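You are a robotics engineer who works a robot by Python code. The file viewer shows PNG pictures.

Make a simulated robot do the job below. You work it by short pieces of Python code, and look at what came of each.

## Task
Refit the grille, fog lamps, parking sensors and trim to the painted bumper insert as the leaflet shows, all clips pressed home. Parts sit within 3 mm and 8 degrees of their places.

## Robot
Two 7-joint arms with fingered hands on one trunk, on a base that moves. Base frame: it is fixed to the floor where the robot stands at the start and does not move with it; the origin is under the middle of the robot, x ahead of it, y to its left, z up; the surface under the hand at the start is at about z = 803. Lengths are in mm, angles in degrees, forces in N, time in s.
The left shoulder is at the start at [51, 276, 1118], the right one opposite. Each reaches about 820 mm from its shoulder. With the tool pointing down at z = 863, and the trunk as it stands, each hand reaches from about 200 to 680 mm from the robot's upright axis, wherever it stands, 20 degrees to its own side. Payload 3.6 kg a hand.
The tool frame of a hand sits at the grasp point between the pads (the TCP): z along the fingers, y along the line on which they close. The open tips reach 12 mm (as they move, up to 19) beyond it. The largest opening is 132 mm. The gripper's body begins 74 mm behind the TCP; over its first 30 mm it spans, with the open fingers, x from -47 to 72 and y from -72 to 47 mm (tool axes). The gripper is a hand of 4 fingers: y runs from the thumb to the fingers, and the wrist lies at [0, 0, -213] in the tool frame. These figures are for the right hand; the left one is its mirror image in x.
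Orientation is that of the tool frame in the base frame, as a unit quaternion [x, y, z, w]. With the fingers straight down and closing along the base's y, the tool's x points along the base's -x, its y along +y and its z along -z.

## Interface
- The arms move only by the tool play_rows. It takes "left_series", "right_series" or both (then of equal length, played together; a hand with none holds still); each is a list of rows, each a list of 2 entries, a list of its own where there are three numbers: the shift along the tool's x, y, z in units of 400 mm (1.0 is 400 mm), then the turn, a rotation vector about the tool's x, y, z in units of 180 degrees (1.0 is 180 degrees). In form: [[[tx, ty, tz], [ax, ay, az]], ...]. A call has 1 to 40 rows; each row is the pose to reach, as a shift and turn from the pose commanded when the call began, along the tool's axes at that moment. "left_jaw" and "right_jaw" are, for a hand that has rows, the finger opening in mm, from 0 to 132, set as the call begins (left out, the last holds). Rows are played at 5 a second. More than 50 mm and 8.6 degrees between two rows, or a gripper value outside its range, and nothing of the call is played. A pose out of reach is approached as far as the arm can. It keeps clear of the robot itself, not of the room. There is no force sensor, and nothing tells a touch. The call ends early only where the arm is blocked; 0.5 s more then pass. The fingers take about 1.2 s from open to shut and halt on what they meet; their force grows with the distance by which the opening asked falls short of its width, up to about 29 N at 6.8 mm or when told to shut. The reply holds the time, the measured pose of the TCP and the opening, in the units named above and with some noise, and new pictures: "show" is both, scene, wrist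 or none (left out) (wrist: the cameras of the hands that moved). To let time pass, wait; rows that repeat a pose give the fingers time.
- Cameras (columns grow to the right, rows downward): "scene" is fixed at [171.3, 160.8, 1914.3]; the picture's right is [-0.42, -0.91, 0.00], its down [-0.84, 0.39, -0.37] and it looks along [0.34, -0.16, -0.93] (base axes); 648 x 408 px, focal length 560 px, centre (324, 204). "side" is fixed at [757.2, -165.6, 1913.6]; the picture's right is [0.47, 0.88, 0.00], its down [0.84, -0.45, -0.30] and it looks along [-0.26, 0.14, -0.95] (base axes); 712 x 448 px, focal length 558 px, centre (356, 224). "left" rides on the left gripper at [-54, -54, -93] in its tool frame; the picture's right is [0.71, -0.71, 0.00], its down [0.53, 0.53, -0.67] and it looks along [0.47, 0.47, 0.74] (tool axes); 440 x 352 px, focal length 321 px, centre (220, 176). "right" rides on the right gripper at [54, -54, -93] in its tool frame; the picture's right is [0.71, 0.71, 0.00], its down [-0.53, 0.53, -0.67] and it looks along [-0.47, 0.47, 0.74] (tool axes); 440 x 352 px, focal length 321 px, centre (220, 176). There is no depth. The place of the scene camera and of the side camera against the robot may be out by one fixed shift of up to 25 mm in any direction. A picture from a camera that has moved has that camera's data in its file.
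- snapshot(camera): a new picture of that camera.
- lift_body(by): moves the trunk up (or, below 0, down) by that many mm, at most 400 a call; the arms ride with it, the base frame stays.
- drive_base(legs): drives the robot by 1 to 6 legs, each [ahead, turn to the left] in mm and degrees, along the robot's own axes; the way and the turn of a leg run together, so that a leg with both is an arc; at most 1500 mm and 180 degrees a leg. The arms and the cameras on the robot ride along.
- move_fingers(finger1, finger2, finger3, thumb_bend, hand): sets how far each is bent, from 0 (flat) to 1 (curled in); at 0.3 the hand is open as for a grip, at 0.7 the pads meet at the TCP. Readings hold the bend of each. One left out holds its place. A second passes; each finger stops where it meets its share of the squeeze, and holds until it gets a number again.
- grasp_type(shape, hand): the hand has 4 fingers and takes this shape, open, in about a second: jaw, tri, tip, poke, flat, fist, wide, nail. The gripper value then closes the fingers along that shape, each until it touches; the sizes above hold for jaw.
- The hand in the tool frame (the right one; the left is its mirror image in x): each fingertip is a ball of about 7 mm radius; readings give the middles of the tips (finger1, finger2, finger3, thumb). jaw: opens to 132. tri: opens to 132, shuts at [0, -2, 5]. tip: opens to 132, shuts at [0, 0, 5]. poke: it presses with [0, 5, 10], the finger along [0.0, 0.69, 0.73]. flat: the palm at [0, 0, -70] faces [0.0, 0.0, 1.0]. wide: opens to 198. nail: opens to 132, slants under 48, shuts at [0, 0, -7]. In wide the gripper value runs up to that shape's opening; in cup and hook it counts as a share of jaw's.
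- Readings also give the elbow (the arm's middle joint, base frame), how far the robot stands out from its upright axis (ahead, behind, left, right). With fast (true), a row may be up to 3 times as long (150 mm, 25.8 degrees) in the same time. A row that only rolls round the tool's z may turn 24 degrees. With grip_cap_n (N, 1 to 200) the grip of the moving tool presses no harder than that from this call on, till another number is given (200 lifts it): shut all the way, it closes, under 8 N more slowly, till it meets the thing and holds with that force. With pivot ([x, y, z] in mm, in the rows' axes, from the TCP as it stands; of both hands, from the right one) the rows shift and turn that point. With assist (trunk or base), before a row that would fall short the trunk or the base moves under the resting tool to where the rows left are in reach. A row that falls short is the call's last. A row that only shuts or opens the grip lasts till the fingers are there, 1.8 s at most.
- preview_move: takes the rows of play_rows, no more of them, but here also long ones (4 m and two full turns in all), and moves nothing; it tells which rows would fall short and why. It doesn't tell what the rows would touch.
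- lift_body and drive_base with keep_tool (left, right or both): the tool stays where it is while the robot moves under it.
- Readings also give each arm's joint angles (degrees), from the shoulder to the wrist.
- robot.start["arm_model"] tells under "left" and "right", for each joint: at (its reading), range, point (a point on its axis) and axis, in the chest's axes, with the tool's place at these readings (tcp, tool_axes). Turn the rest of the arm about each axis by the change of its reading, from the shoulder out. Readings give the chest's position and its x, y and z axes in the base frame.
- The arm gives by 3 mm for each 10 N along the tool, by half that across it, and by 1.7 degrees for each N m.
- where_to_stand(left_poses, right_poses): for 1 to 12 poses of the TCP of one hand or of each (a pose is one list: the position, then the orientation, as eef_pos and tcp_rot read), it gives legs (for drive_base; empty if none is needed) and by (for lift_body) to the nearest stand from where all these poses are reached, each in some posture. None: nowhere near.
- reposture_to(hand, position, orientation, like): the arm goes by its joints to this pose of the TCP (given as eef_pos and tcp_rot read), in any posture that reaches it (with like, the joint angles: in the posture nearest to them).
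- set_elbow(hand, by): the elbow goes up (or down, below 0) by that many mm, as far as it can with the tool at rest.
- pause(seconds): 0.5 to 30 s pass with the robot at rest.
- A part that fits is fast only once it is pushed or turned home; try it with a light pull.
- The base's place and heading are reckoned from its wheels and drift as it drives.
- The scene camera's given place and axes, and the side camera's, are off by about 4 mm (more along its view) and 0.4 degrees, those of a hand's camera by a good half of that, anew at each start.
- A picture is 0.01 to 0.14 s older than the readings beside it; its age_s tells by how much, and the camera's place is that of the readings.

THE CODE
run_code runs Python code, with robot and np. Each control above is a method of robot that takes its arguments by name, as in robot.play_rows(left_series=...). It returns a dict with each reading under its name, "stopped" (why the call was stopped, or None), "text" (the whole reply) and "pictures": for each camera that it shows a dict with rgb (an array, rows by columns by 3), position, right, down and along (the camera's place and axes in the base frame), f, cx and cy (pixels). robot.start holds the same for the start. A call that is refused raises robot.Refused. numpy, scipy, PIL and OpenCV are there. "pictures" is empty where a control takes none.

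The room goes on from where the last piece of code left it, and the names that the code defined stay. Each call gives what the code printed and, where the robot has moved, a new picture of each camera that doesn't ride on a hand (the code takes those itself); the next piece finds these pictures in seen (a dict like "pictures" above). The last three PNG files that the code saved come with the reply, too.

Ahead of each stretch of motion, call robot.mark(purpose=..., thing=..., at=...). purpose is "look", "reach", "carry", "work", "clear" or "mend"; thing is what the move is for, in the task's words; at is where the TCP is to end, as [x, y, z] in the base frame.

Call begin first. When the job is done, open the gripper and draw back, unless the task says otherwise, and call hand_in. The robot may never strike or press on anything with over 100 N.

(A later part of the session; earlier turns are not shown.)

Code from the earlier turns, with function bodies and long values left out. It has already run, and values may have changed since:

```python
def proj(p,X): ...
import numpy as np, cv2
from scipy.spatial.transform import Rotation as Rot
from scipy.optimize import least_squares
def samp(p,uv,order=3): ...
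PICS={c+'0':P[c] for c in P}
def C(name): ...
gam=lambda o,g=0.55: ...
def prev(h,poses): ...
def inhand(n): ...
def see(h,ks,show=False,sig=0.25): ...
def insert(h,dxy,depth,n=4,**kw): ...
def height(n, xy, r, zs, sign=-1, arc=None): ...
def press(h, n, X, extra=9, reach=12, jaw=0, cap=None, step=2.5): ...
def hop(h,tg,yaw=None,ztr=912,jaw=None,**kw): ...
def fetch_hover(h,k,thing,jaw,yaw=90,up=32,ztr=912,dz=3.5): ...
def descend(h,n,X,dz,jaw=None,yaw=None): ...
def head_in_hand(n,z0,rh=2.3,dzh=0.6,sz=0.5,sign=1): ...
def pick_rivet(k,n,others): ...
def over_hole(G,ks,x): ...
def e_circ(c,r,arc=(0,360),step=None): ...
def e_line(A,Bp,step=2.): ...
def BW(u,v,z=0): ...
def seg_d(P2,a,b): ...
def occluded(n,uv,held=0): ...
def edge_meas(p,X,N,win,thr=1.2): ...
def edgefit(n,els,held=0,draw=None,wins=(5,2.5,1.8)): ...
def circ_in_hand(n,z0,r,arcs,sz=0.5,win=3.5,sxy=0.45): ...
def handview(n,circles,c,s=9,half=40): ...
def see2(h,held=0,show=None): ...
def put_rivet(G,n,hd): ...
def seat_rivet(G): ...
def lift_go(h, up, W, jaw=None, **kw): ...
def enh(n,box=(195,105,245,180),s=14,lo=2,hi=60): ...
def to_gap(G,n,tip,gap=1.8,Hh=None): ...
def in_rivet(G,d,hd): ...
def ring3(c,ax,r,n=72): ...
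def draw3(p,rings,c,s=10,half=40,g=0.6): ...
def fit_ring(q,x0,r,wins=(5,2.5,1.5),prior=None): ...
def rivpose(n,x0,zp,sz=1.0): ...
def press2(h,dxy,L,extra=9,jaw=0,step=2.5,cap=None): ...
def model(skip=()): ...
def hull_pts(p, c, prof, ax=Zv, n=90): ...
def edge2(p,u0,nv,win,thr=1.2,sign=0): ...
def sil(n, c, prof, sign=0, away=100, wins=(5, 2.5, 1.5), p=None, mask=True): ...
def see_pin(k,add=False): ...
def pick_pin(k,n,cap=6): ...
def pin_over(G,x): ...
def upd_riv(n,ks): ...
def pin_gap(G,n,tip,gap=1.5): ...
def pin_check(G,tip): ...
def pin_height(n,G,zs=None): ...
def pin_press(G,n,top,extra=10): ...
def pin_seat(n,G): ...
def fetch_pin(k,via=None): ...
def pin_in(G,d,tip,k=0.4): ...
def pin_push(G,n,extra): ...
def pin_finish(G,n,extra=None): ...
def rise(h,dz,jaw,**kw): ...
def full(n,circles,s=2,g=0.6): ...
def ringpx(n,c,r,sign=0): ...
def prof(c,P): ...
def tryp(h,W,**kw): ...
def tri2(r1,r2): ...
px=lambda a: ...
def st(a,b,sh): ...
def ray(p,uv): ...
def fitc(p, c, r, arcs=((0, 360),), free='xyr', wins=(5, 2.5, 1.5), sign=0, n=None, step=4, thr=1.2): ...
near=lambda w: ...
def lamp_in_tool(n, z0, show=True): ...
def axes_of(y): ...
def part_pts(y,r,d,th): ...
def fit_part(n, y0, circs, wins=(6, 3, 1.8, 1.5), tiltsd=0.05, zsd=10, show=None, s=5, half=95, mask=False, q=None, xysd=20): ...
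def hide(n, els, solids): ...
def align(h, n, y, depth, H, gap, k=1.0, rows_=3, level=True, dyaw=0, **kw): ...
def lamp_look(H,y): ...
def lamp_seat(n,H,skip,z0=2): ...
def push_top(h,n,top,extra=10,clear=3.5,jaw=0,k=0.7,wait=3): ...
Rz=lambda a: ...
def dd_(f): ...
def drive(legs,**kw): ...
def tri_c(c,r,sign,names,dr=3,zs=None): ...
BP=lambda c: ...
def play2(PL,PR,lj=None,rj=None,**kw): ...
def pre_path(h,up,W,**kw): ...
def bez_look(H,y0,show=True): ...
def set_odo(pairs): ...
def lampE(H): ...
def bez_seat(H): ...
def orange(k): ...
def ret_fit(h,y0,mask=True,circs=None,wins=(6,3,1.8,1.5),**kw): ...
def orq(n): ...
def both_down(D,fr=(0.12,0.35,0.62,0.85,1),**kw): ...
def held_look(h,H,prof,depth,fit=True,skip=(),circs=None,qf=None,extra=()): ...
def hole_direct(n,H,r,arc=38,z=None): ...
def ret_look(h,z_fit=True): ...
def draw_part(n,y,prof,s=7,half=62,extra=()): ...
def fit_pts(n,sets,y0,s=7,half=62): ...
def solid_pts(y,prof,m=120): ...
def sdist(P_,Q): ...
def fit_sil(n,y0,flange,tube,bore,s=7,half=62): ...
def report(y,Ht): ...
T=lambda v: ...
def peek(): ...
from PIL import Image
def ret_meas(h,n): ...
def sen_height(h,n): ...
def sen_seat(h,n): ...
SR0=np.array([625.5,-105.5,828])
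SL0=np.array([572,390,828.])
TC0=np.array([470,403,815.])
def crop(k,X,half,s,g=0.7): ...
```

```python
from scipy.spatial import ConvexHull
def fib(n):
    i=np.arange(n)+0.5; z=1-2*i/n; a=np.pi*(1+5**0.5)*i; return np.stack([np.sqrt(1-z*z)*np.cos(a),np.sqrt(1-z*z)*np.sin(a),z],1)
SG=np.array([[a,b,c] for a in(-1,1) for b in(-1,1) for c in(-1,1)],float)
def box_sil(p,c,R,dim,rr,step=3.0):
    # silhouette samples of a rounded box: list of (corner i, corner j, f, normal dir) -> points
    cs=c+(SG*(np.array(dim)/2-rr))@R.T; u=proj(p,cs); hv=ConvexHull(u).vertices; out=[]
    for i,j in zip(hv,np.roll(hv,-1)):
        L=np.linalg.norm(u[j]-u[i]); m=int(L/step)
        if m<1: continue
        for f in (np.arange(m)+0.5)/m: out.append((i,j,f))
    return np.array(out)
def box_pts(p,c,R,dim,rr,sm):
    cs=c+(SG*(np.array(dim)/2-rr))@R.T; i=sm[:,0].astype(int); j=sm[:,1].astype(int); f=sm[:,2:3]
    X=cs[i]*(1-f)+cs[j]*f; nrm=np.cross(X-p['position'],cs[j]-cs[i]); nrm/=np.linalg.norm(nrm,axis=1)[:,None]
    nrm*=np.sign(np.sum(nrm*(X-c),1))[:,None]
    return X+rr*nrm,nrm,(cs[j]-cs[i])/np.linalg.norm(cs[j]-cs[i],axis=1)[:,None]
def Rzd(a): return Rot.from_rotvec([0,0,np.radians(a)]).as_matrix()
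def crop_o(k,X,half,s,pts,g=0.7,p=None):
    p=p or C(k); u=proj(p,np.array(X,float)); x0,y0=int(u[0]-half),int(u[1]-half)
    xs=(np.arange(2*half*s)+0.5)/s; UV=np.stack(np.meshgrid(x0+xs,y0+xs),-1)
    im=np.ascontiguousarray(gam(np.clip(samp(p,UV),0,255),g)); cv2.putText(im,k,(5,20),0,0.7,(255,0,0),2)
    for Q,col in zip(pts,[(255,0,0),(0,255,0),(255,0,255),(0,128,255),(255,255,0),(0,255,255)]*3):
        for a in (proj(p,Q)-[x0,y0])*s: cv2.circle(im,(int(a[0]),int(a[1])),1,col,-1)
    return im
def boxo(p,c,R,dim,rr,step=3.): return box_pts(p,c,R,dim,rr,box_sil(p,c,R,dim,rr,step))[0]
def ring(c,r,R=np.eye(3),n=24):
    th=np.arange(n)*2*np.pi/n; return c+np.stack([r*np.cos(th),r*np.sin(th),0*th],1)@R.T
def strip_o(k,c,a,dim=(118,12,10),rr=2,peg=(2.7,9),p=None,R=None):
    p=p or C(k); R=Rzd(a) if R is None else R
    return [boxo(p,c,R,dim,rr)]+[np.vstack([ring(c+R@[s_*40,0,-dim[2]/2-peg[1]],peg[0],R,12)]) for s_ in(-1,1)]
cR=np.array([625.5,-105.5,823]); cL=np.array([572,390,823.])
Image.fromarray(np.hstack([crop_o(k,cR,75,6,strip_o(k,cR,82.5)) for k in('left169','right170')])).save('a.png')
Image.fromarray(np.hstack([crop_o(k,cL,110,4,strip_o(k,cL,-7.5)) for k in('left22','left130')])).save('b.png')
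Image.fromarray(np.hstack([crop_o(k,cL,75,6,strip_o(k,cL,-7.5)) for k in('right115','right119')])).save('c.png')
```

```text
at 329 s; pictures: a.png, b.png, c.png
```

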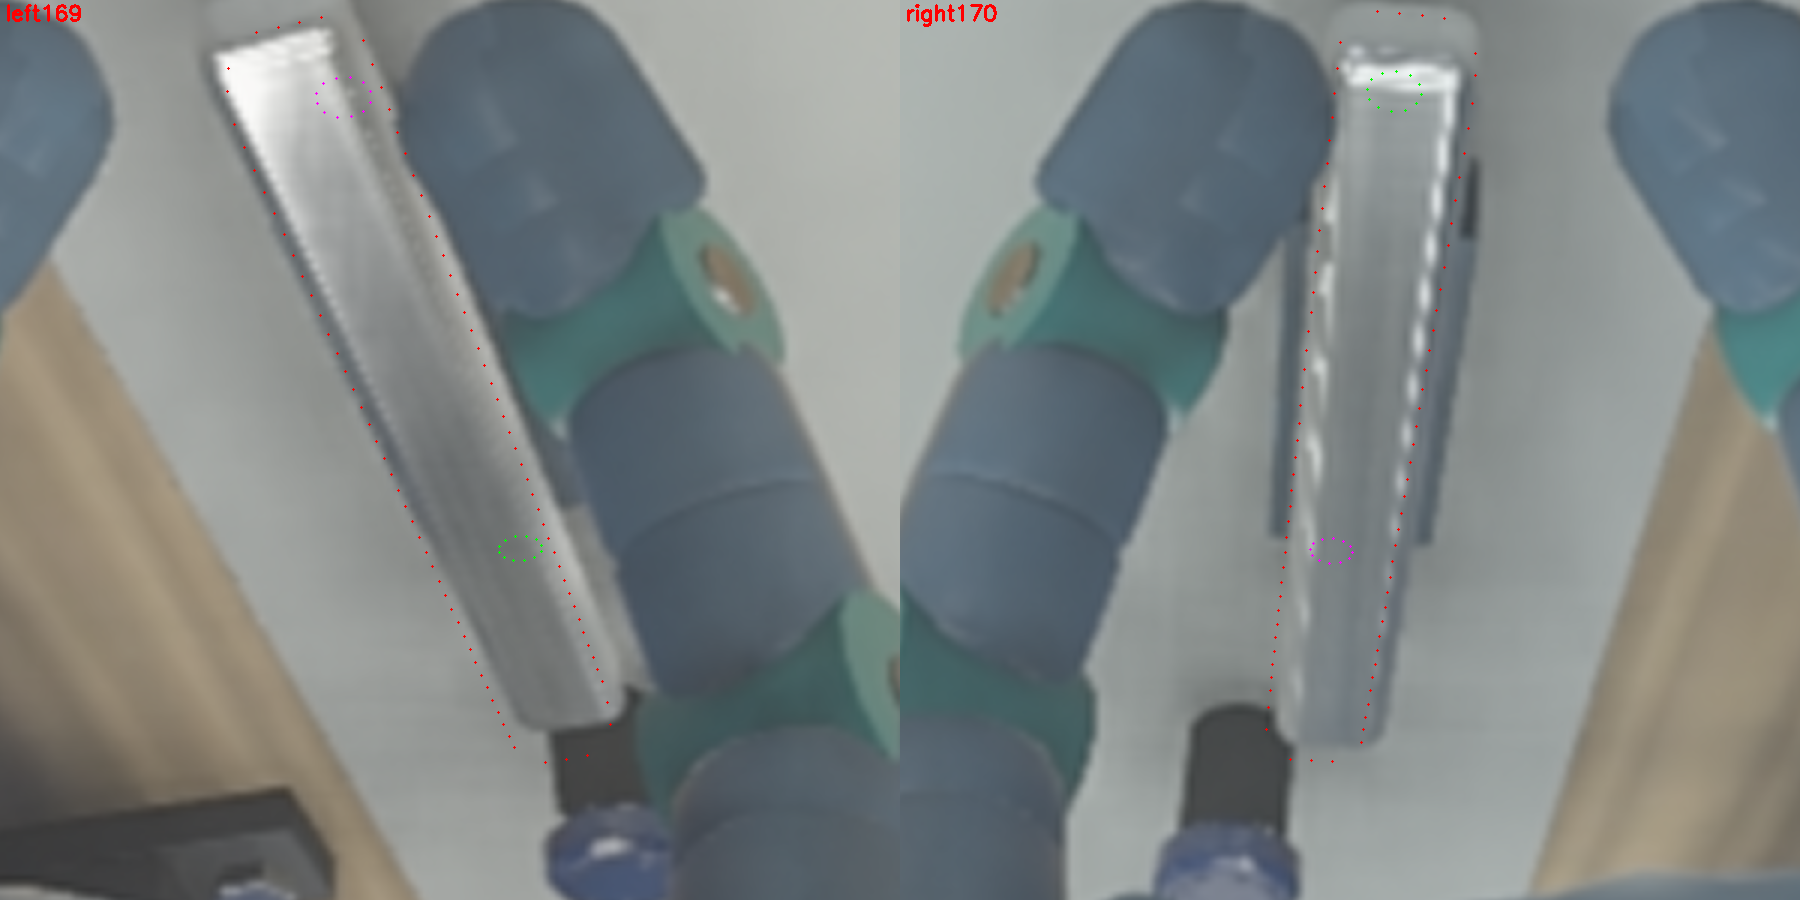

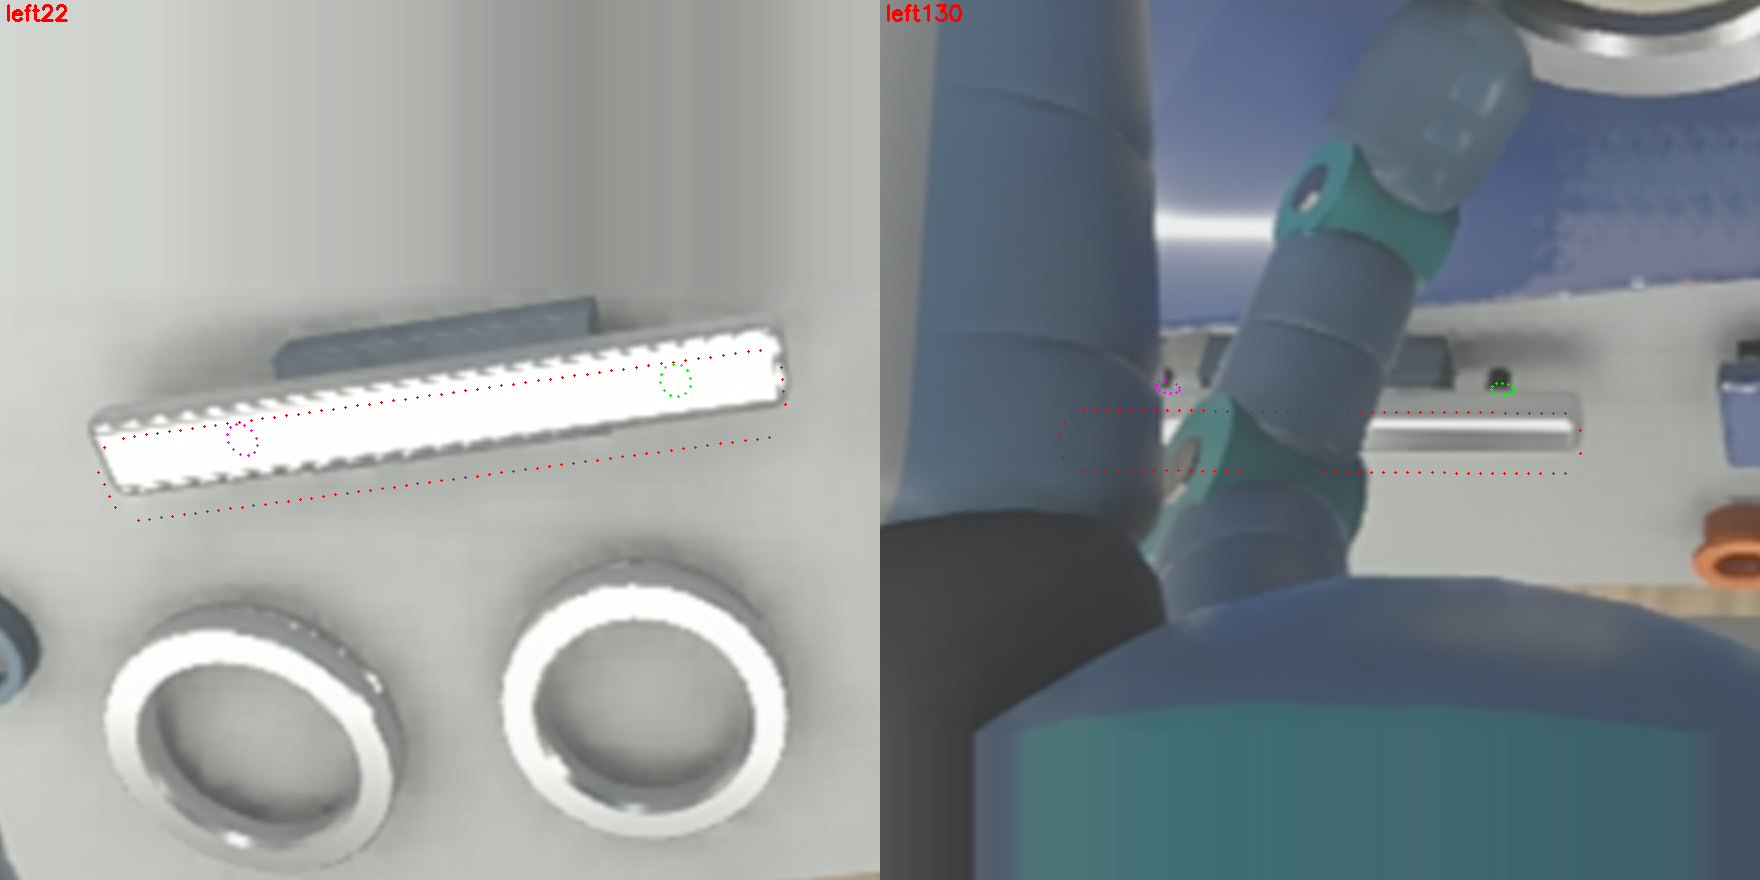

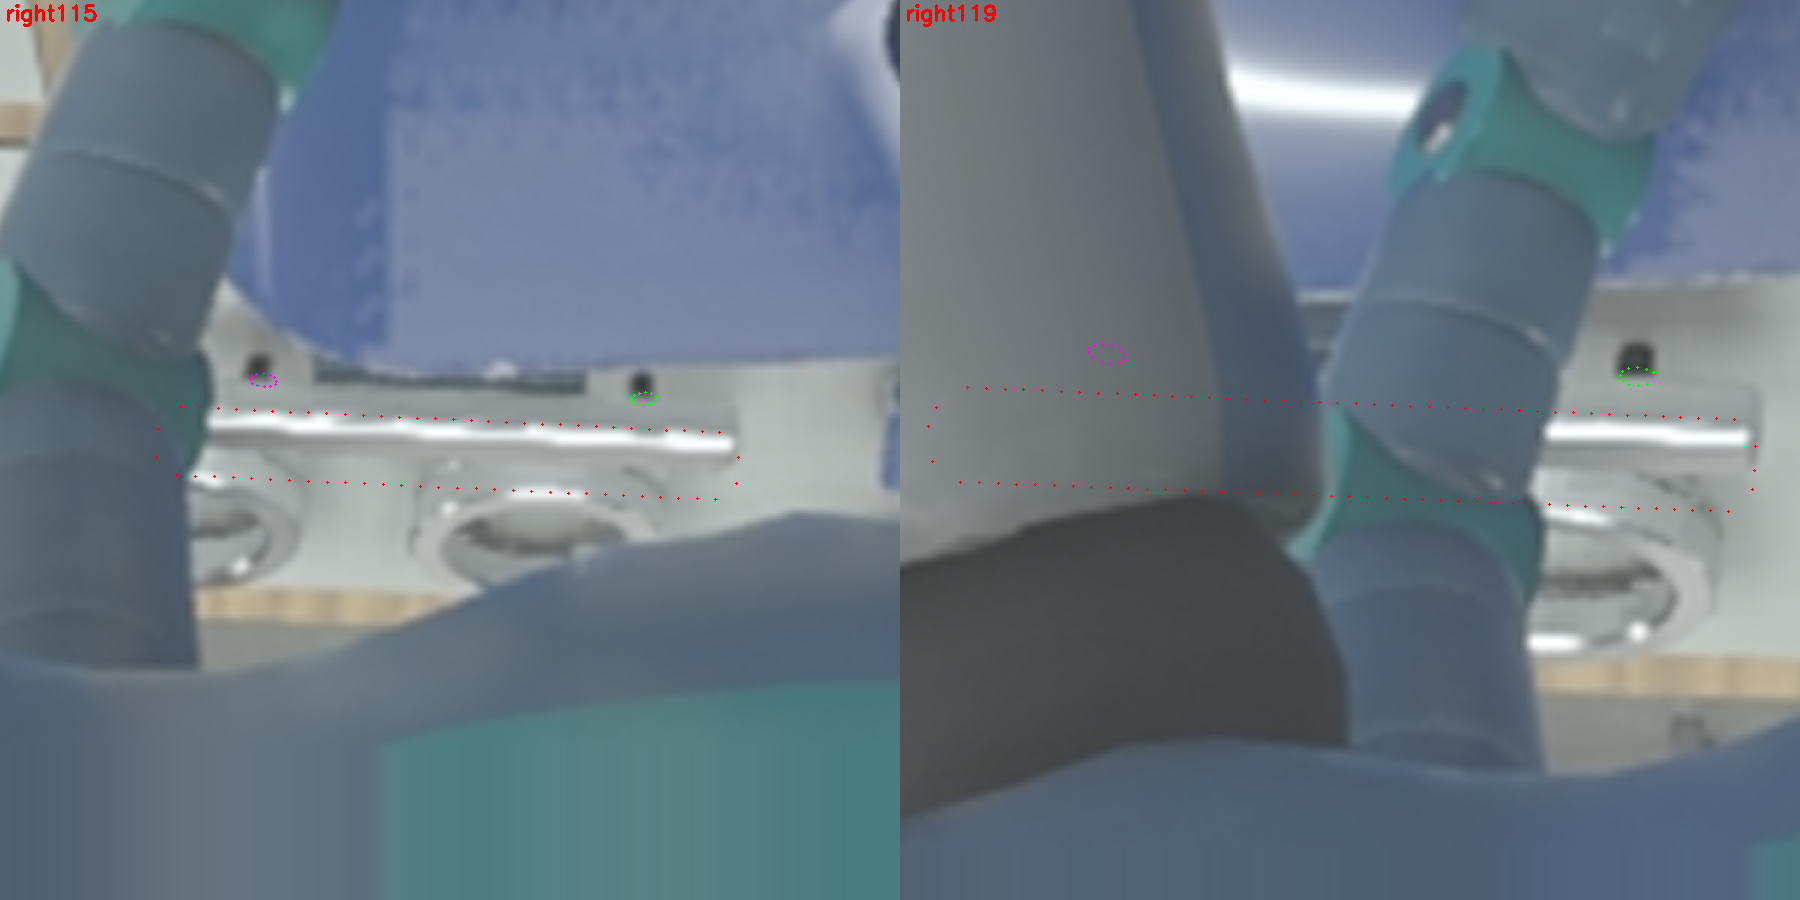

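```python
def occ(k,u):
    try: return occluded(k,u)
    except Exception: return np.zeros(len(u),bool)
def fit_boxes(objs,dim,rr,wins=(5,3,2,1.5),dimsd=(3,2,2),zsd=5,thr=0.8,camsd=0.7):
    # objs: list of (views,[x,y,z,a]); each view may shift a little
    views=[(i,k) for i,(vs,_) in enumerate(objs) for k in vs]
    x=np.r_[np.concatenate([o[1] for o in objs]),dim,np.zeros(3*len(views))]; x0=x.copy(); no=4*len(objs)
    def cam(x,j,k):
        p=dict(C(k)); p['position']=p['position']+x[no+3+3*j:no+6+3*j]; return p
    for w in wins:
        M=[]
        for j,(i,k) in enumerate(views):
            p=cam(x,j,k); c=x[4*i:4*i+3]; R=Rzd(x[4*i+3]); sm=box_sil(p,c,R,x[no:no+3],rr,2.); X,Nn,T=box_pts(p,c,R,x[no:no+3],rr,sm)
            u0=proj(p,X); tn=proj(p,X+0.1*T)-u0; nv=np.stack([tn[:,1],-tn[:,0]],1); nv/=np.linalg.norm(nv,axis=1)[:,None]
            U,ok_=edge2(p,u0,nv,w,thr=thr,sign=0); ok_&=~occ(k,u0)&(u0[:,0]>4)&(u0[:,1]>4)&(u0[:,0]<p['rgb'].shape[1]-4)&(u0[:,1]<p['rgb'].shape[0]-4)
            M.append((j,i,k,sm[ok_],U[ok_],nv[ok_]))
        def res(x):
            return [np.sum((proj(cam(x,j,k),box_pts(cam(x,j,k),x[4*i:4*i+3],Rzd(x[4*i+3]),x[no:no+3],rr,sm)[0])-U)*nv,1) if len(sm) else np.zeros(0) for j,i,k,sm,U,nv in M]
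        def f(x):
            r_=np.concatenate(res(x)); r_=r_/np.sqrt(1+(r_/(w/4))**2)/1.0
            return np.r_[r_,(x[no:no+3]-x0[no:no+3])/dimsd,x[no+3:]/camsd,(x[2:no:4]-x0[2:no:4])/zsd]
        x=least_squares(f,x).x
    print(x[:no].reshape(-1,4).round(2),'dim',x[no:no+3].round(2)); print([(m[2],len(r_),round(float(np.median(np.abs(r_))),2) if len(r_) else 0,x[no+3+3*m[0]:no+6+3*m[0]].round(1).tolist()) for m,r_ in zip(M,res(x))])
    return x[:no].reshape(-1,4),x[no:no+3]
O,dimS=fit_boxes([(['left169','right170','left171','right172'],[626,-105.5,820,81.8]),(['left22','left130','right115','right119','left126'],[572,387.5,819.5,-7.5])],np.array([118,13,10.]),2)
cR,aR=O[0,:3],O[0,3]; cL,aL=O[1,:3],O[1,3]
Image.fromarray(np.hstack([crop_o(k,cR,80,6,strip_o(k,cR,aR,dimS)) for k in('left171','right172')])).save('a.png')
Image.fromarray(np.hstack([crop_o(k,cL,110,4,strip_o(k,cL,aL,dimS)) for k in('left22','left130')])).save('b.png')
Image.fromarray(np.hstack([crop_o(k,cL,75,6,strip_o(k,cL,aL,dimS)) for k in('right115','right119')])).save('c.png')
```

```text
[[ 625.67 -103.44  819.95   83.97]
 [ 571.61  387.96  817.97   -8.15]] dim [118.53  12.19  10.23]
[('left169', 74, 0.22, [0.5, -0.3, 0.0]), ('right170', 101, 0.13, [-0.0, 0.1, 0.1]), ('left171', 62, 0.12, [-0.3, 0.2, 0.0]), ('right172', 101, 0.11, [-0.1, -0.1, -0.2]), ('left22', 103, 0.46, [-0.2, 0.1, 0.1]), ('left130', 36, 0.12, [-0.1, -0.1, -0.2]), ('right115', 62, 0.28, [-0.0, 0.1, 0.1]), ('right119', 21, 0.28, [0.1, 0.0, 0.1]), ('left126', 45, 0.11, [0.1, -0.0, -0.0])]
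at 329 s; pictures: a.png, b.png, c.png
```

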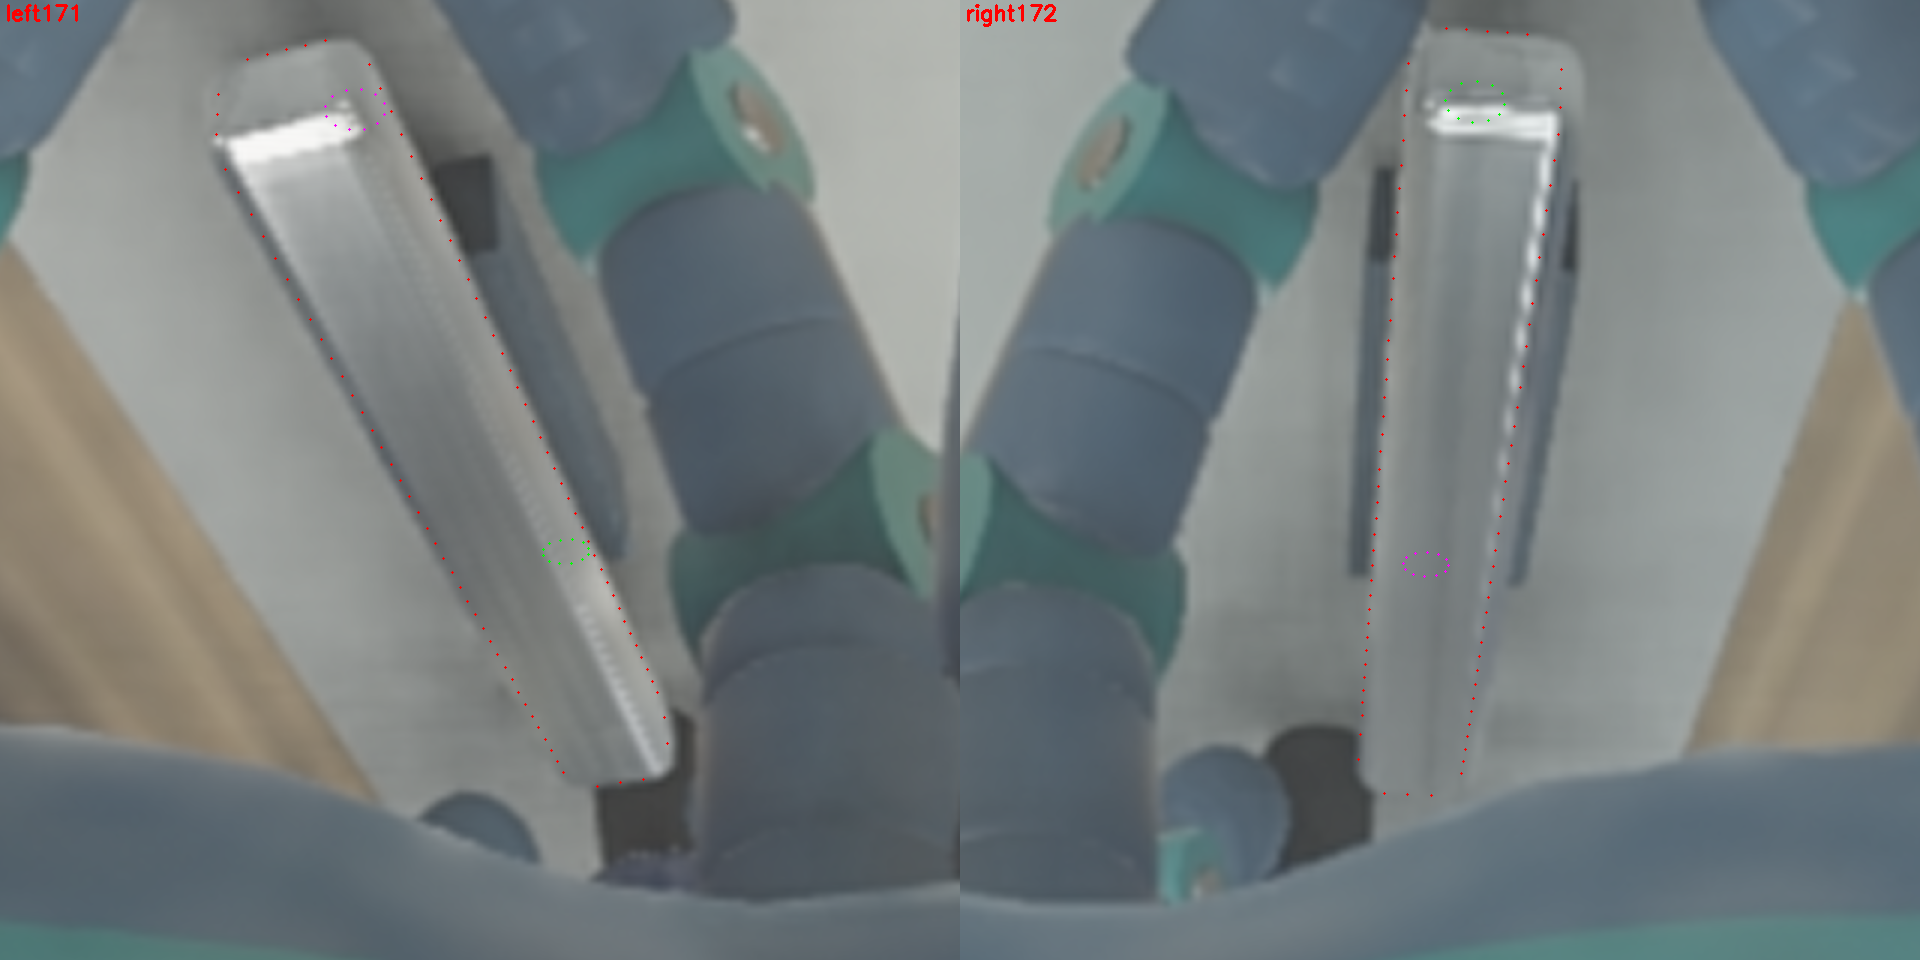

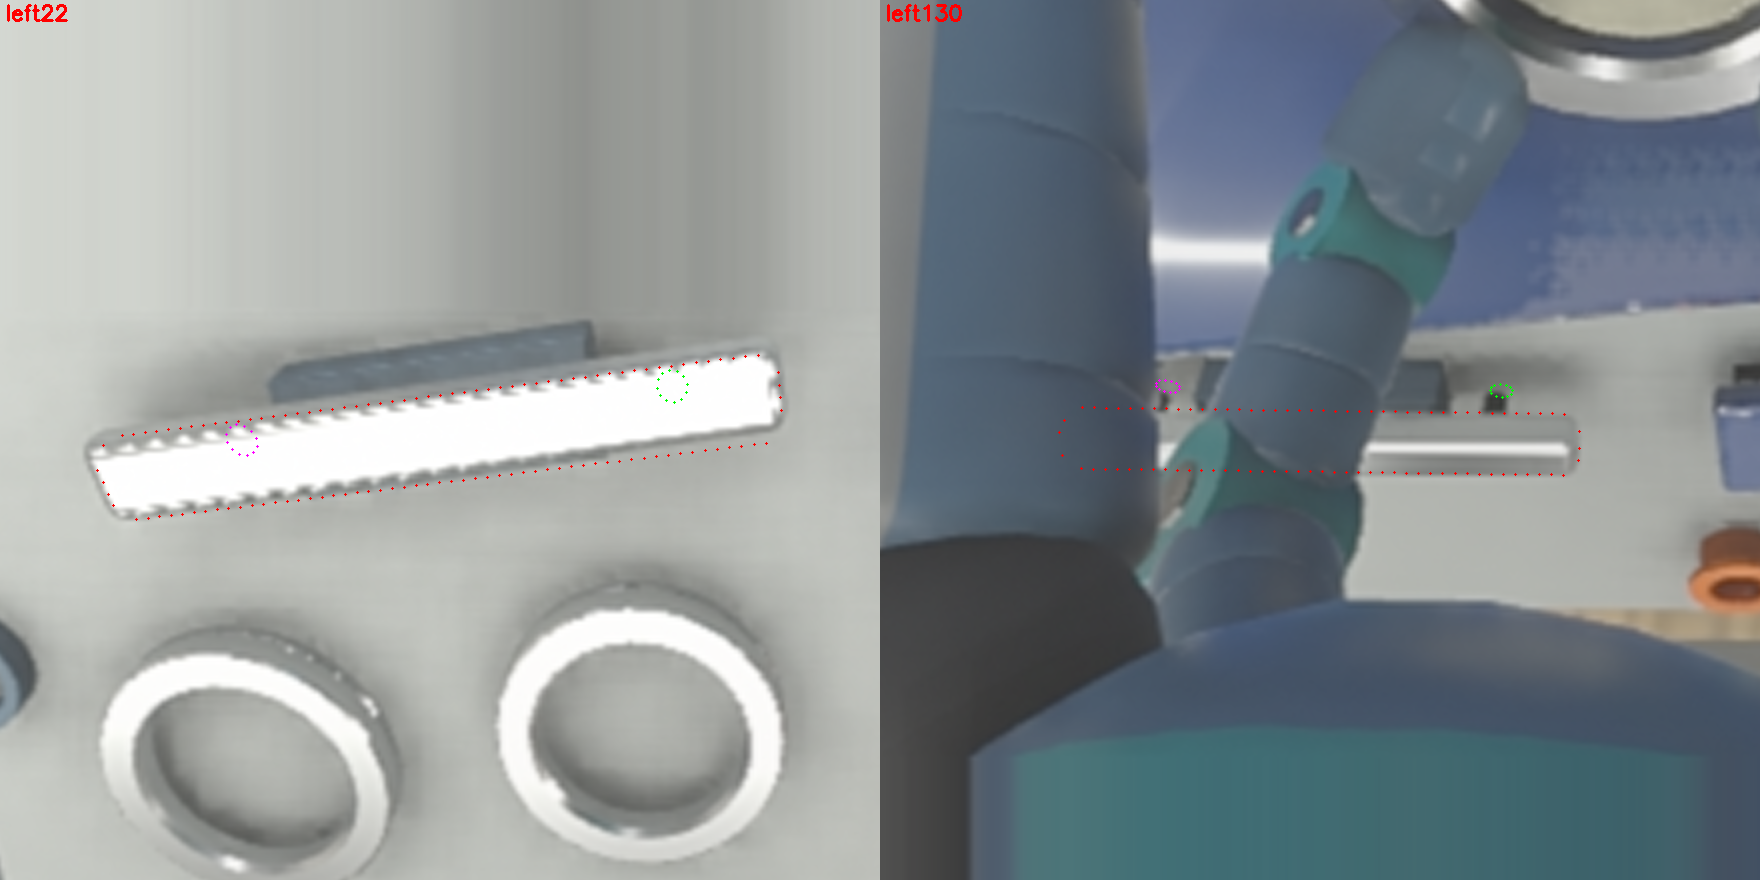

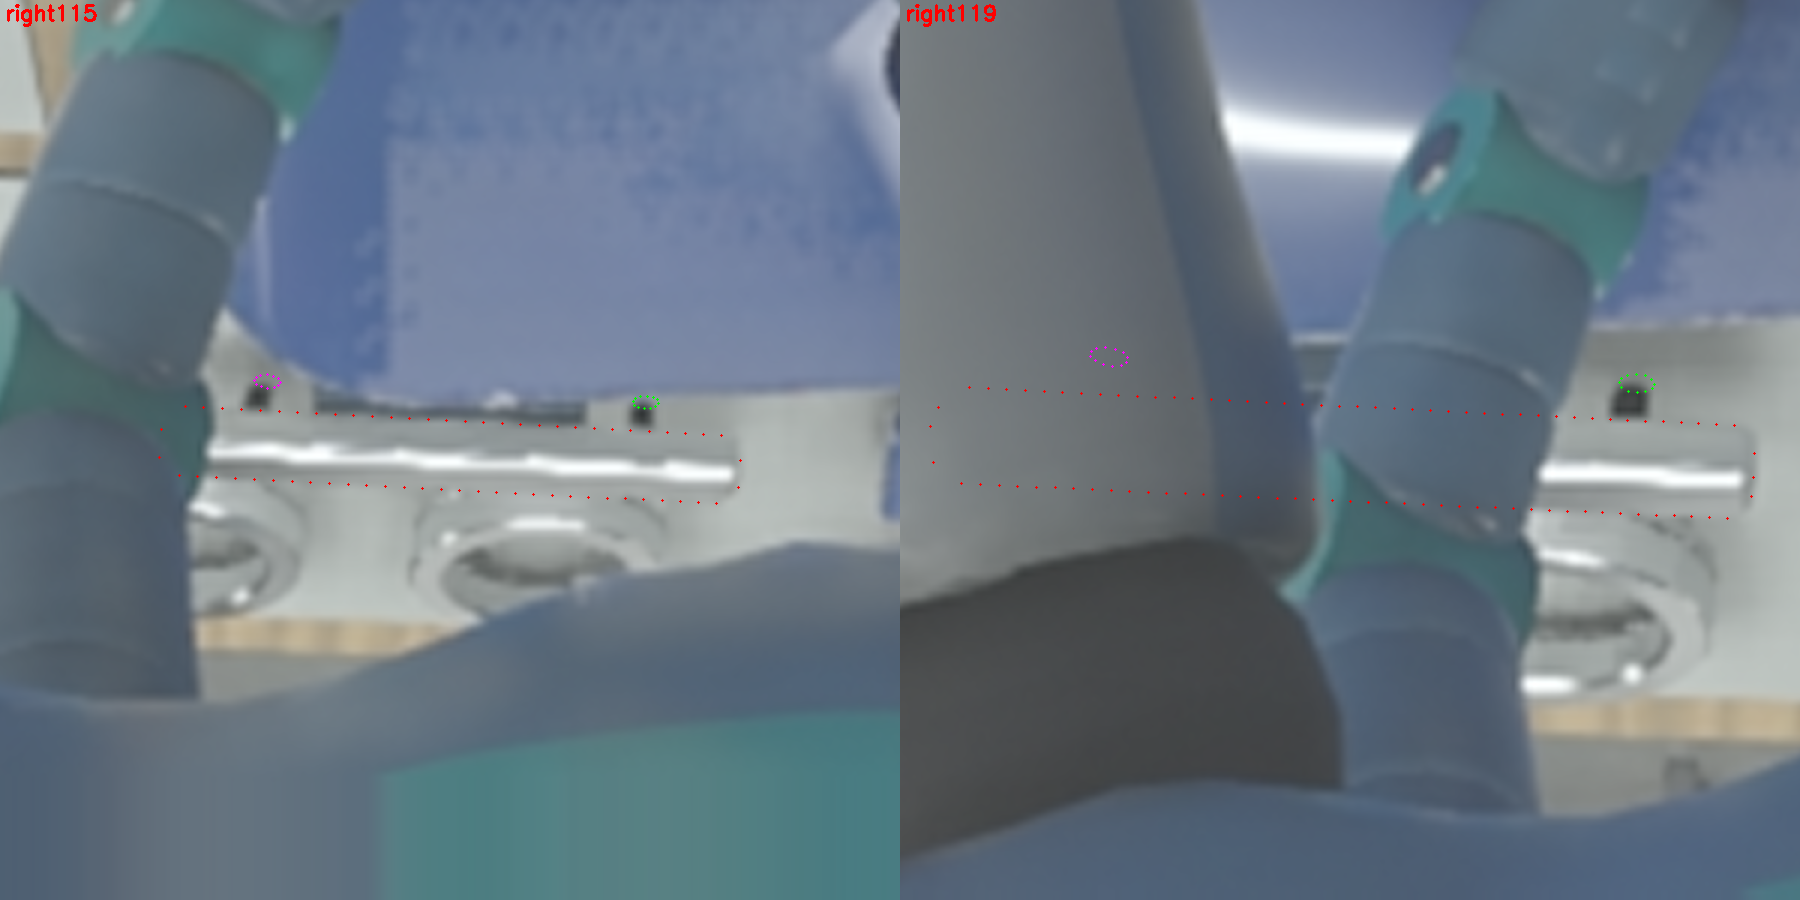

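```python
O,dimS=fit_boxes([(['left169','right170','left171','right172'],[626.4,-103.4,819.7,83.6]),(['left22','left130','right115','right119','left126'],[572.3,386.2,819.7,-7.6])],np.array([120,14,10.]),2,wins=(2,1.5,1.2),dimsd=(1,0.5,0.5),zsd=0.5)
cR,aR=O[0,:3],O[0,3]; cL,aL=O[1,:3],O[1,3]
def so(k,c,a): return strip_o(k,c,a,dimS,peg=(2.7,8))+[boxo(C(k),np.r_[c[:2],808.7],Rzd(a),(60,20,12),0.05)]
Image.fromarray(np.hstack([crop_o(k,cR,80,6,so(k,cR,aR)) for k in('left171','right172')])).save('a.png')
Image.fromarray(np.hstack([crop_o(k,cL,110,4,so(k,cL,aL)) for k in('left22','left130')])).save('b.png')
Image.fromarray(np.hstack([crop_o(k,cL,75,6,so(k,cL,aL)) for k in('right115','right119')])).save('c.png')
```

```text
[[ 626.01 -103.39  819.88   83.94]
 [ 571.57  385.9   819.54   -7.34]] dim [119.47  13.49   9.56]
[('left169', 77, 0.19, [0.2, -0.0, -0.0]), ('right170', 60, 0.1, [-0.3, 0.0, 0.1]), ('left171', 90, 0.08, [0.5, 0.1, -0.2]), ('right172', 57, 0.12, [-0.4, -0.1, -0.1]), ('left22', 133, 0.1, [-0.0, -0.1, -0.0]), ('left130', 36, 0.09, [-0.1, -0.1, -0.2]), ('right115', 61, 0.16, [0.0, 0.2, 0.4]), ('right119', 18, 0.2, [0.1, 0.0, 0.1]), ('left126', 38, 0.09, [0.1, -0.0, 0.0])]
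at 329 s; pictures: a.png, b.png, c.png
```

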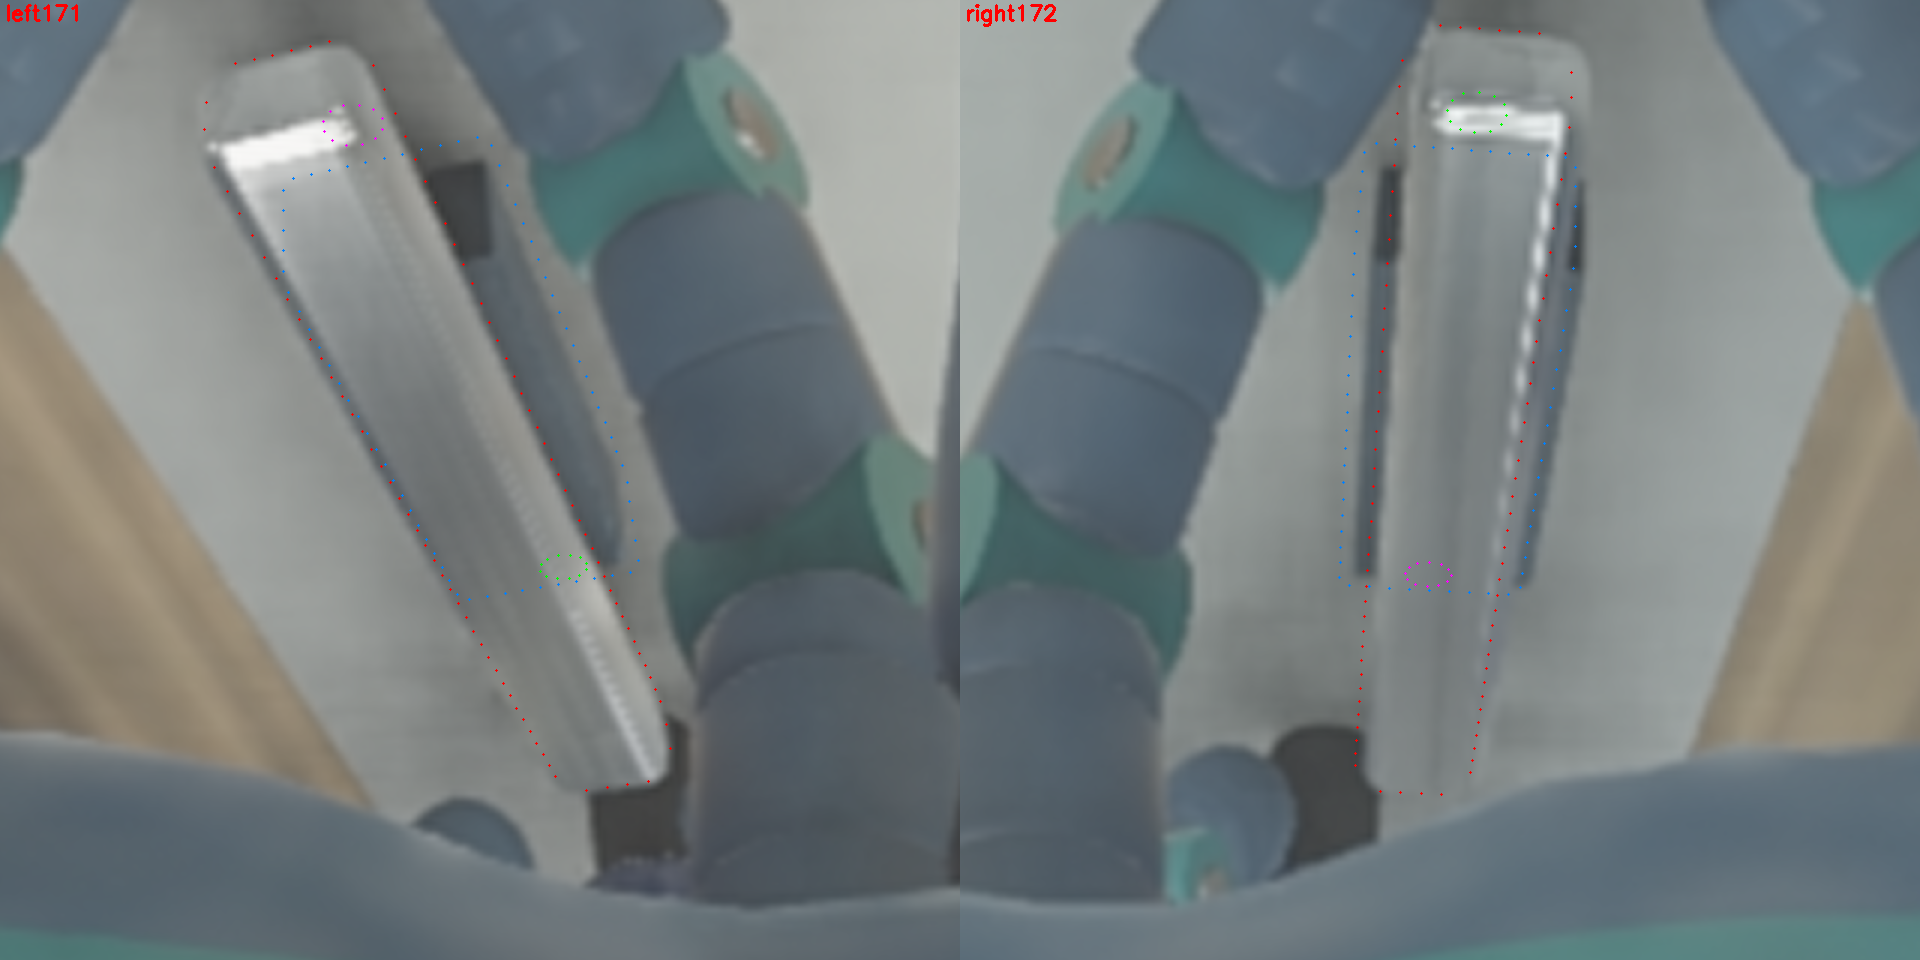

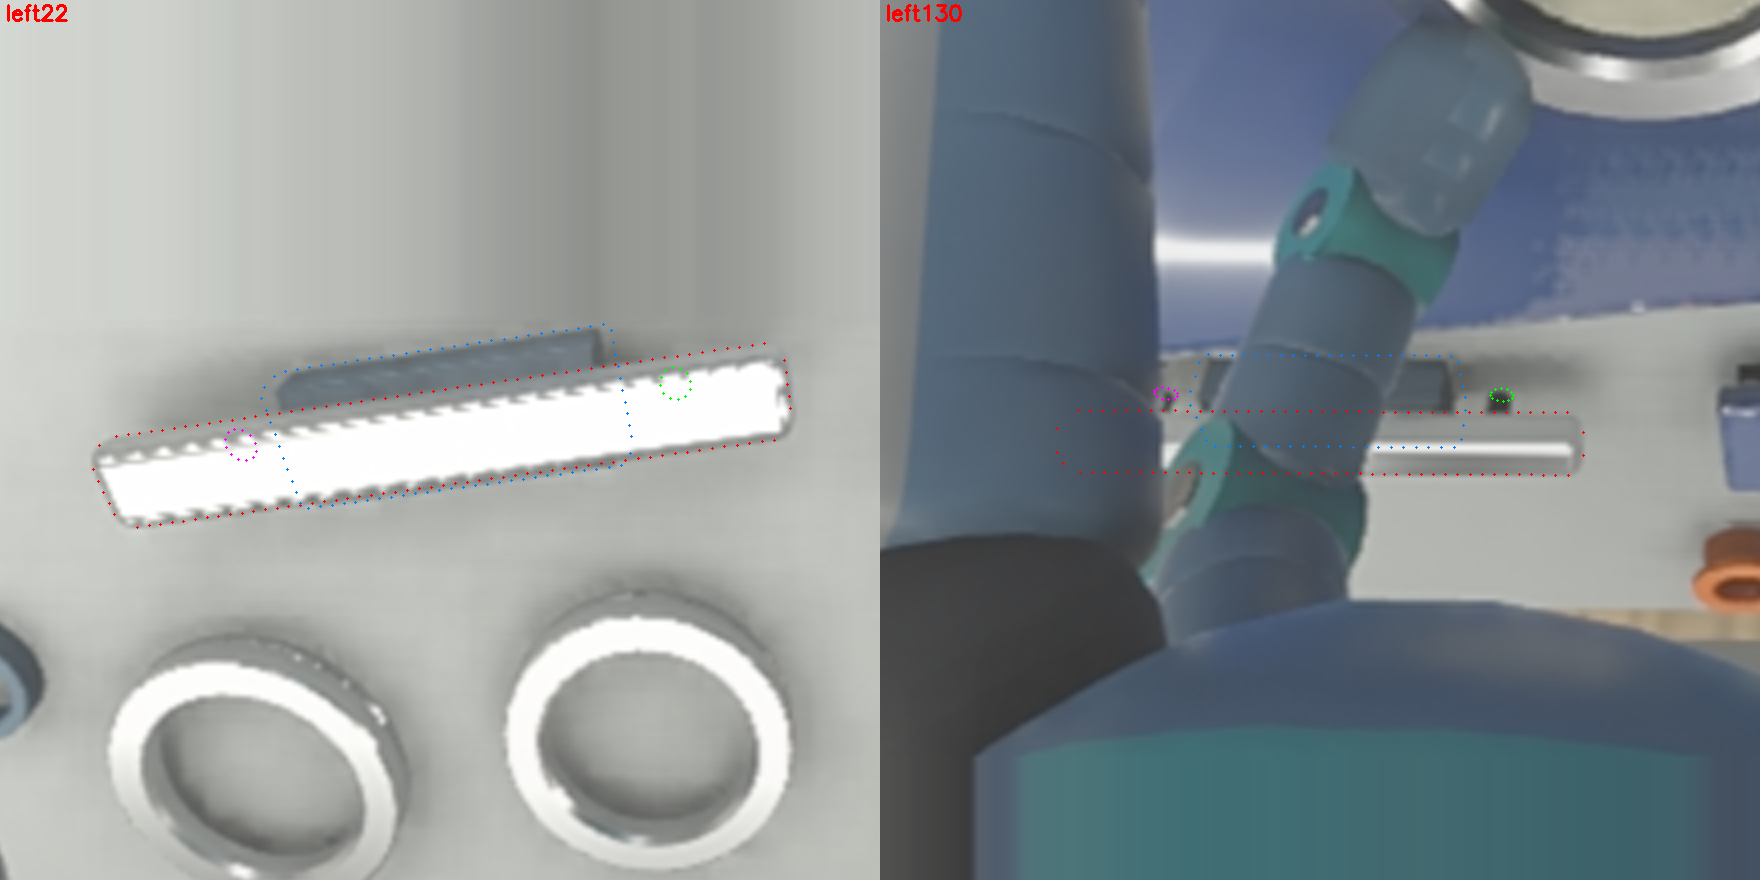

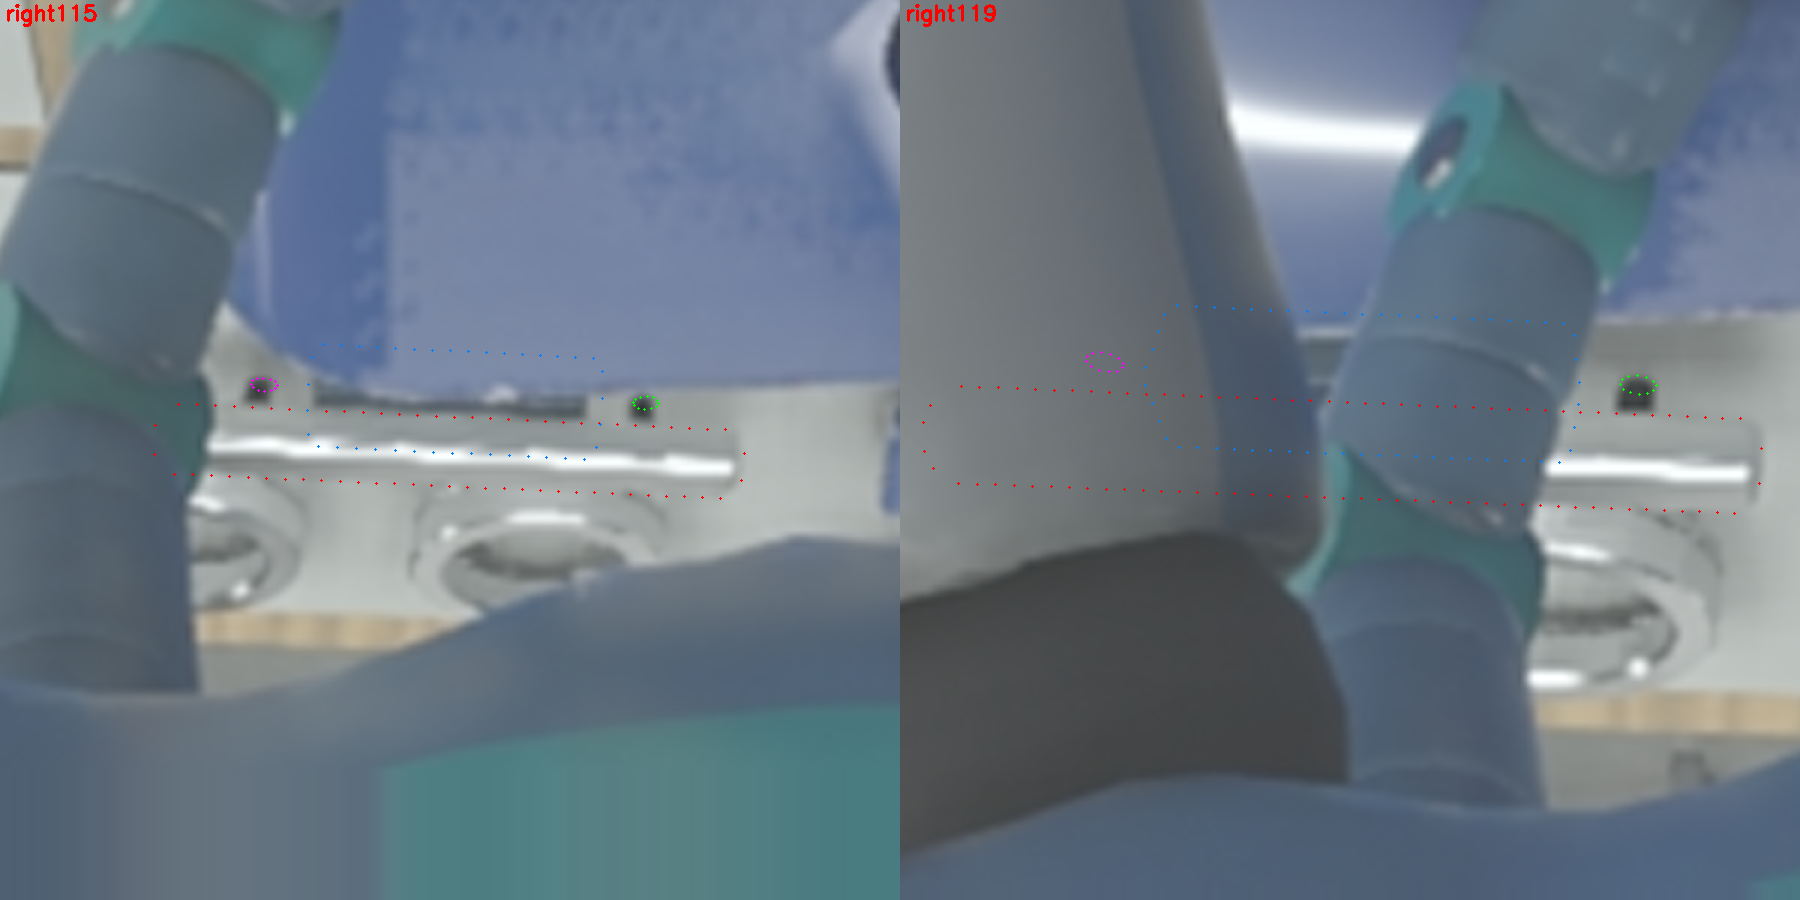

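```python
OFF=12.
def dirv(a): return np.array([np.cos(np.radians(a)),np.sin(np.radians(a)),0])
ST={'right':dict(c=cR.copy(),look=aR),'left':dict(c=cL.copy(),look=aL+180)}
def st_yaw(h,look): return look+45 if h=='right' else look-45
P={}
for h in('left','right'):
    s=ST[h]; g=s['c']-OFF*dirv(s['look']); yw=st_yaw(h,s['look']); s['g']=g; s['yaw']=yw
    if h=='left': W=[(np.r_[g[:2],908.],yw),(np.r_[g[:2],848.],yw)]
    else: W=[(np.r_[g[:2],908.],yw),(np.r_[g[:2],848.],yw)]
    P[h]=pre_path(h,[],W,rad=50); print(h,g,yw,len(P[h])); print(np.array([p for p,_ in P[h]]).round(0).tolist()); print(prev(h,P[h]))
# placing poses
for h,v,look in(('left',98,262.47),('right',-98,82.47)):
    g=BW(74,v,0)-OFF*dirv(look); s=ST[h]; yw=st_yaw(h,look)
    print(h,g,tryp(h,[(np.r_[s['g'][:2],908.],s['yaw']),(np.r_[s['g'][:2],826.],s['yaw']),(np.r_[s['g'][:2],908.],s['yaw']),(g+[0,0,45],yw),(g+[0,0,10],yw)],vmax=49,acc=49,vend=30,wmax=8.5))
```

```text
left [583.47 384.37 819.54] 127.6558893351114 14
[[539.0, 180.0, 910.0], [543.0, 198.0, 910.0], [548.0, 222.0, 909.0], [553.0, 245.0, 909.0], [558.0, 269.0, 909.0], [563.0, 292.0, 909.0], [569.0, 315.0, 909.0], [574.0, 339.0, 908.0], [579.0, 362.0, 905.0], [583.0, 381.0, 891.0], [583.0, 384.0, 871.0], [583.0, 384.0, 860.0], [583.0, 384.0, 854.0], [583.0, 384.0, 848.0]]
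every row is in reach
left fingertips at the last pose, as now bent (base frame): [[588.0, 386.0, 841.0], [581.0, 386.0, 841.0], [579.0, 379.0, 842.0], [586.0, 380.0, 841.0]]
right [ 624.74 -115.33  819.88] 128.9425639764231 10
[[496.0, -225.0, 910.0], [520.0, -204.0, 910.0], [551.0, -178.0, 909.0], [583.0, -151.0, 909.0], [613.0, -126.0, 902.0], [625.0, -116.0, 882.0], [625.0, -115.0, 866.0], [625.0, -115.0, 860.0], [625.0, -115.0, 854.0], [625.0, -115.0, 848.0]]
every row is in reach
right fingertips at the last pose, as now bent (base frame): [[619.0, -122.0, 841.0], [620.0, -114.0, 841.0], [628.0, -115.0, 840.0], [626.0, -122.0, 840.0]]
left [522.3   75.69 860.08] every row is in reach
left fingertips at the last pose, as now bent (base frame): [[518.0, 79.0, 864.0], [518.0, 72.0, 864.0], [525.0, 69.0, 865.0], [524.0, 77.0, 864.0]]
right [ 493.46 -142.42  860.08] every row is in reach
right fingertips at the last pose, as now bent (base frame): [[487.0, -149.0, 863.0], [489.0, -141.0, 863.0], [497.0, -141.0, 862.0], [494.0, -148.0, 862.0]]
at 329 s; pictures: scene, side
```

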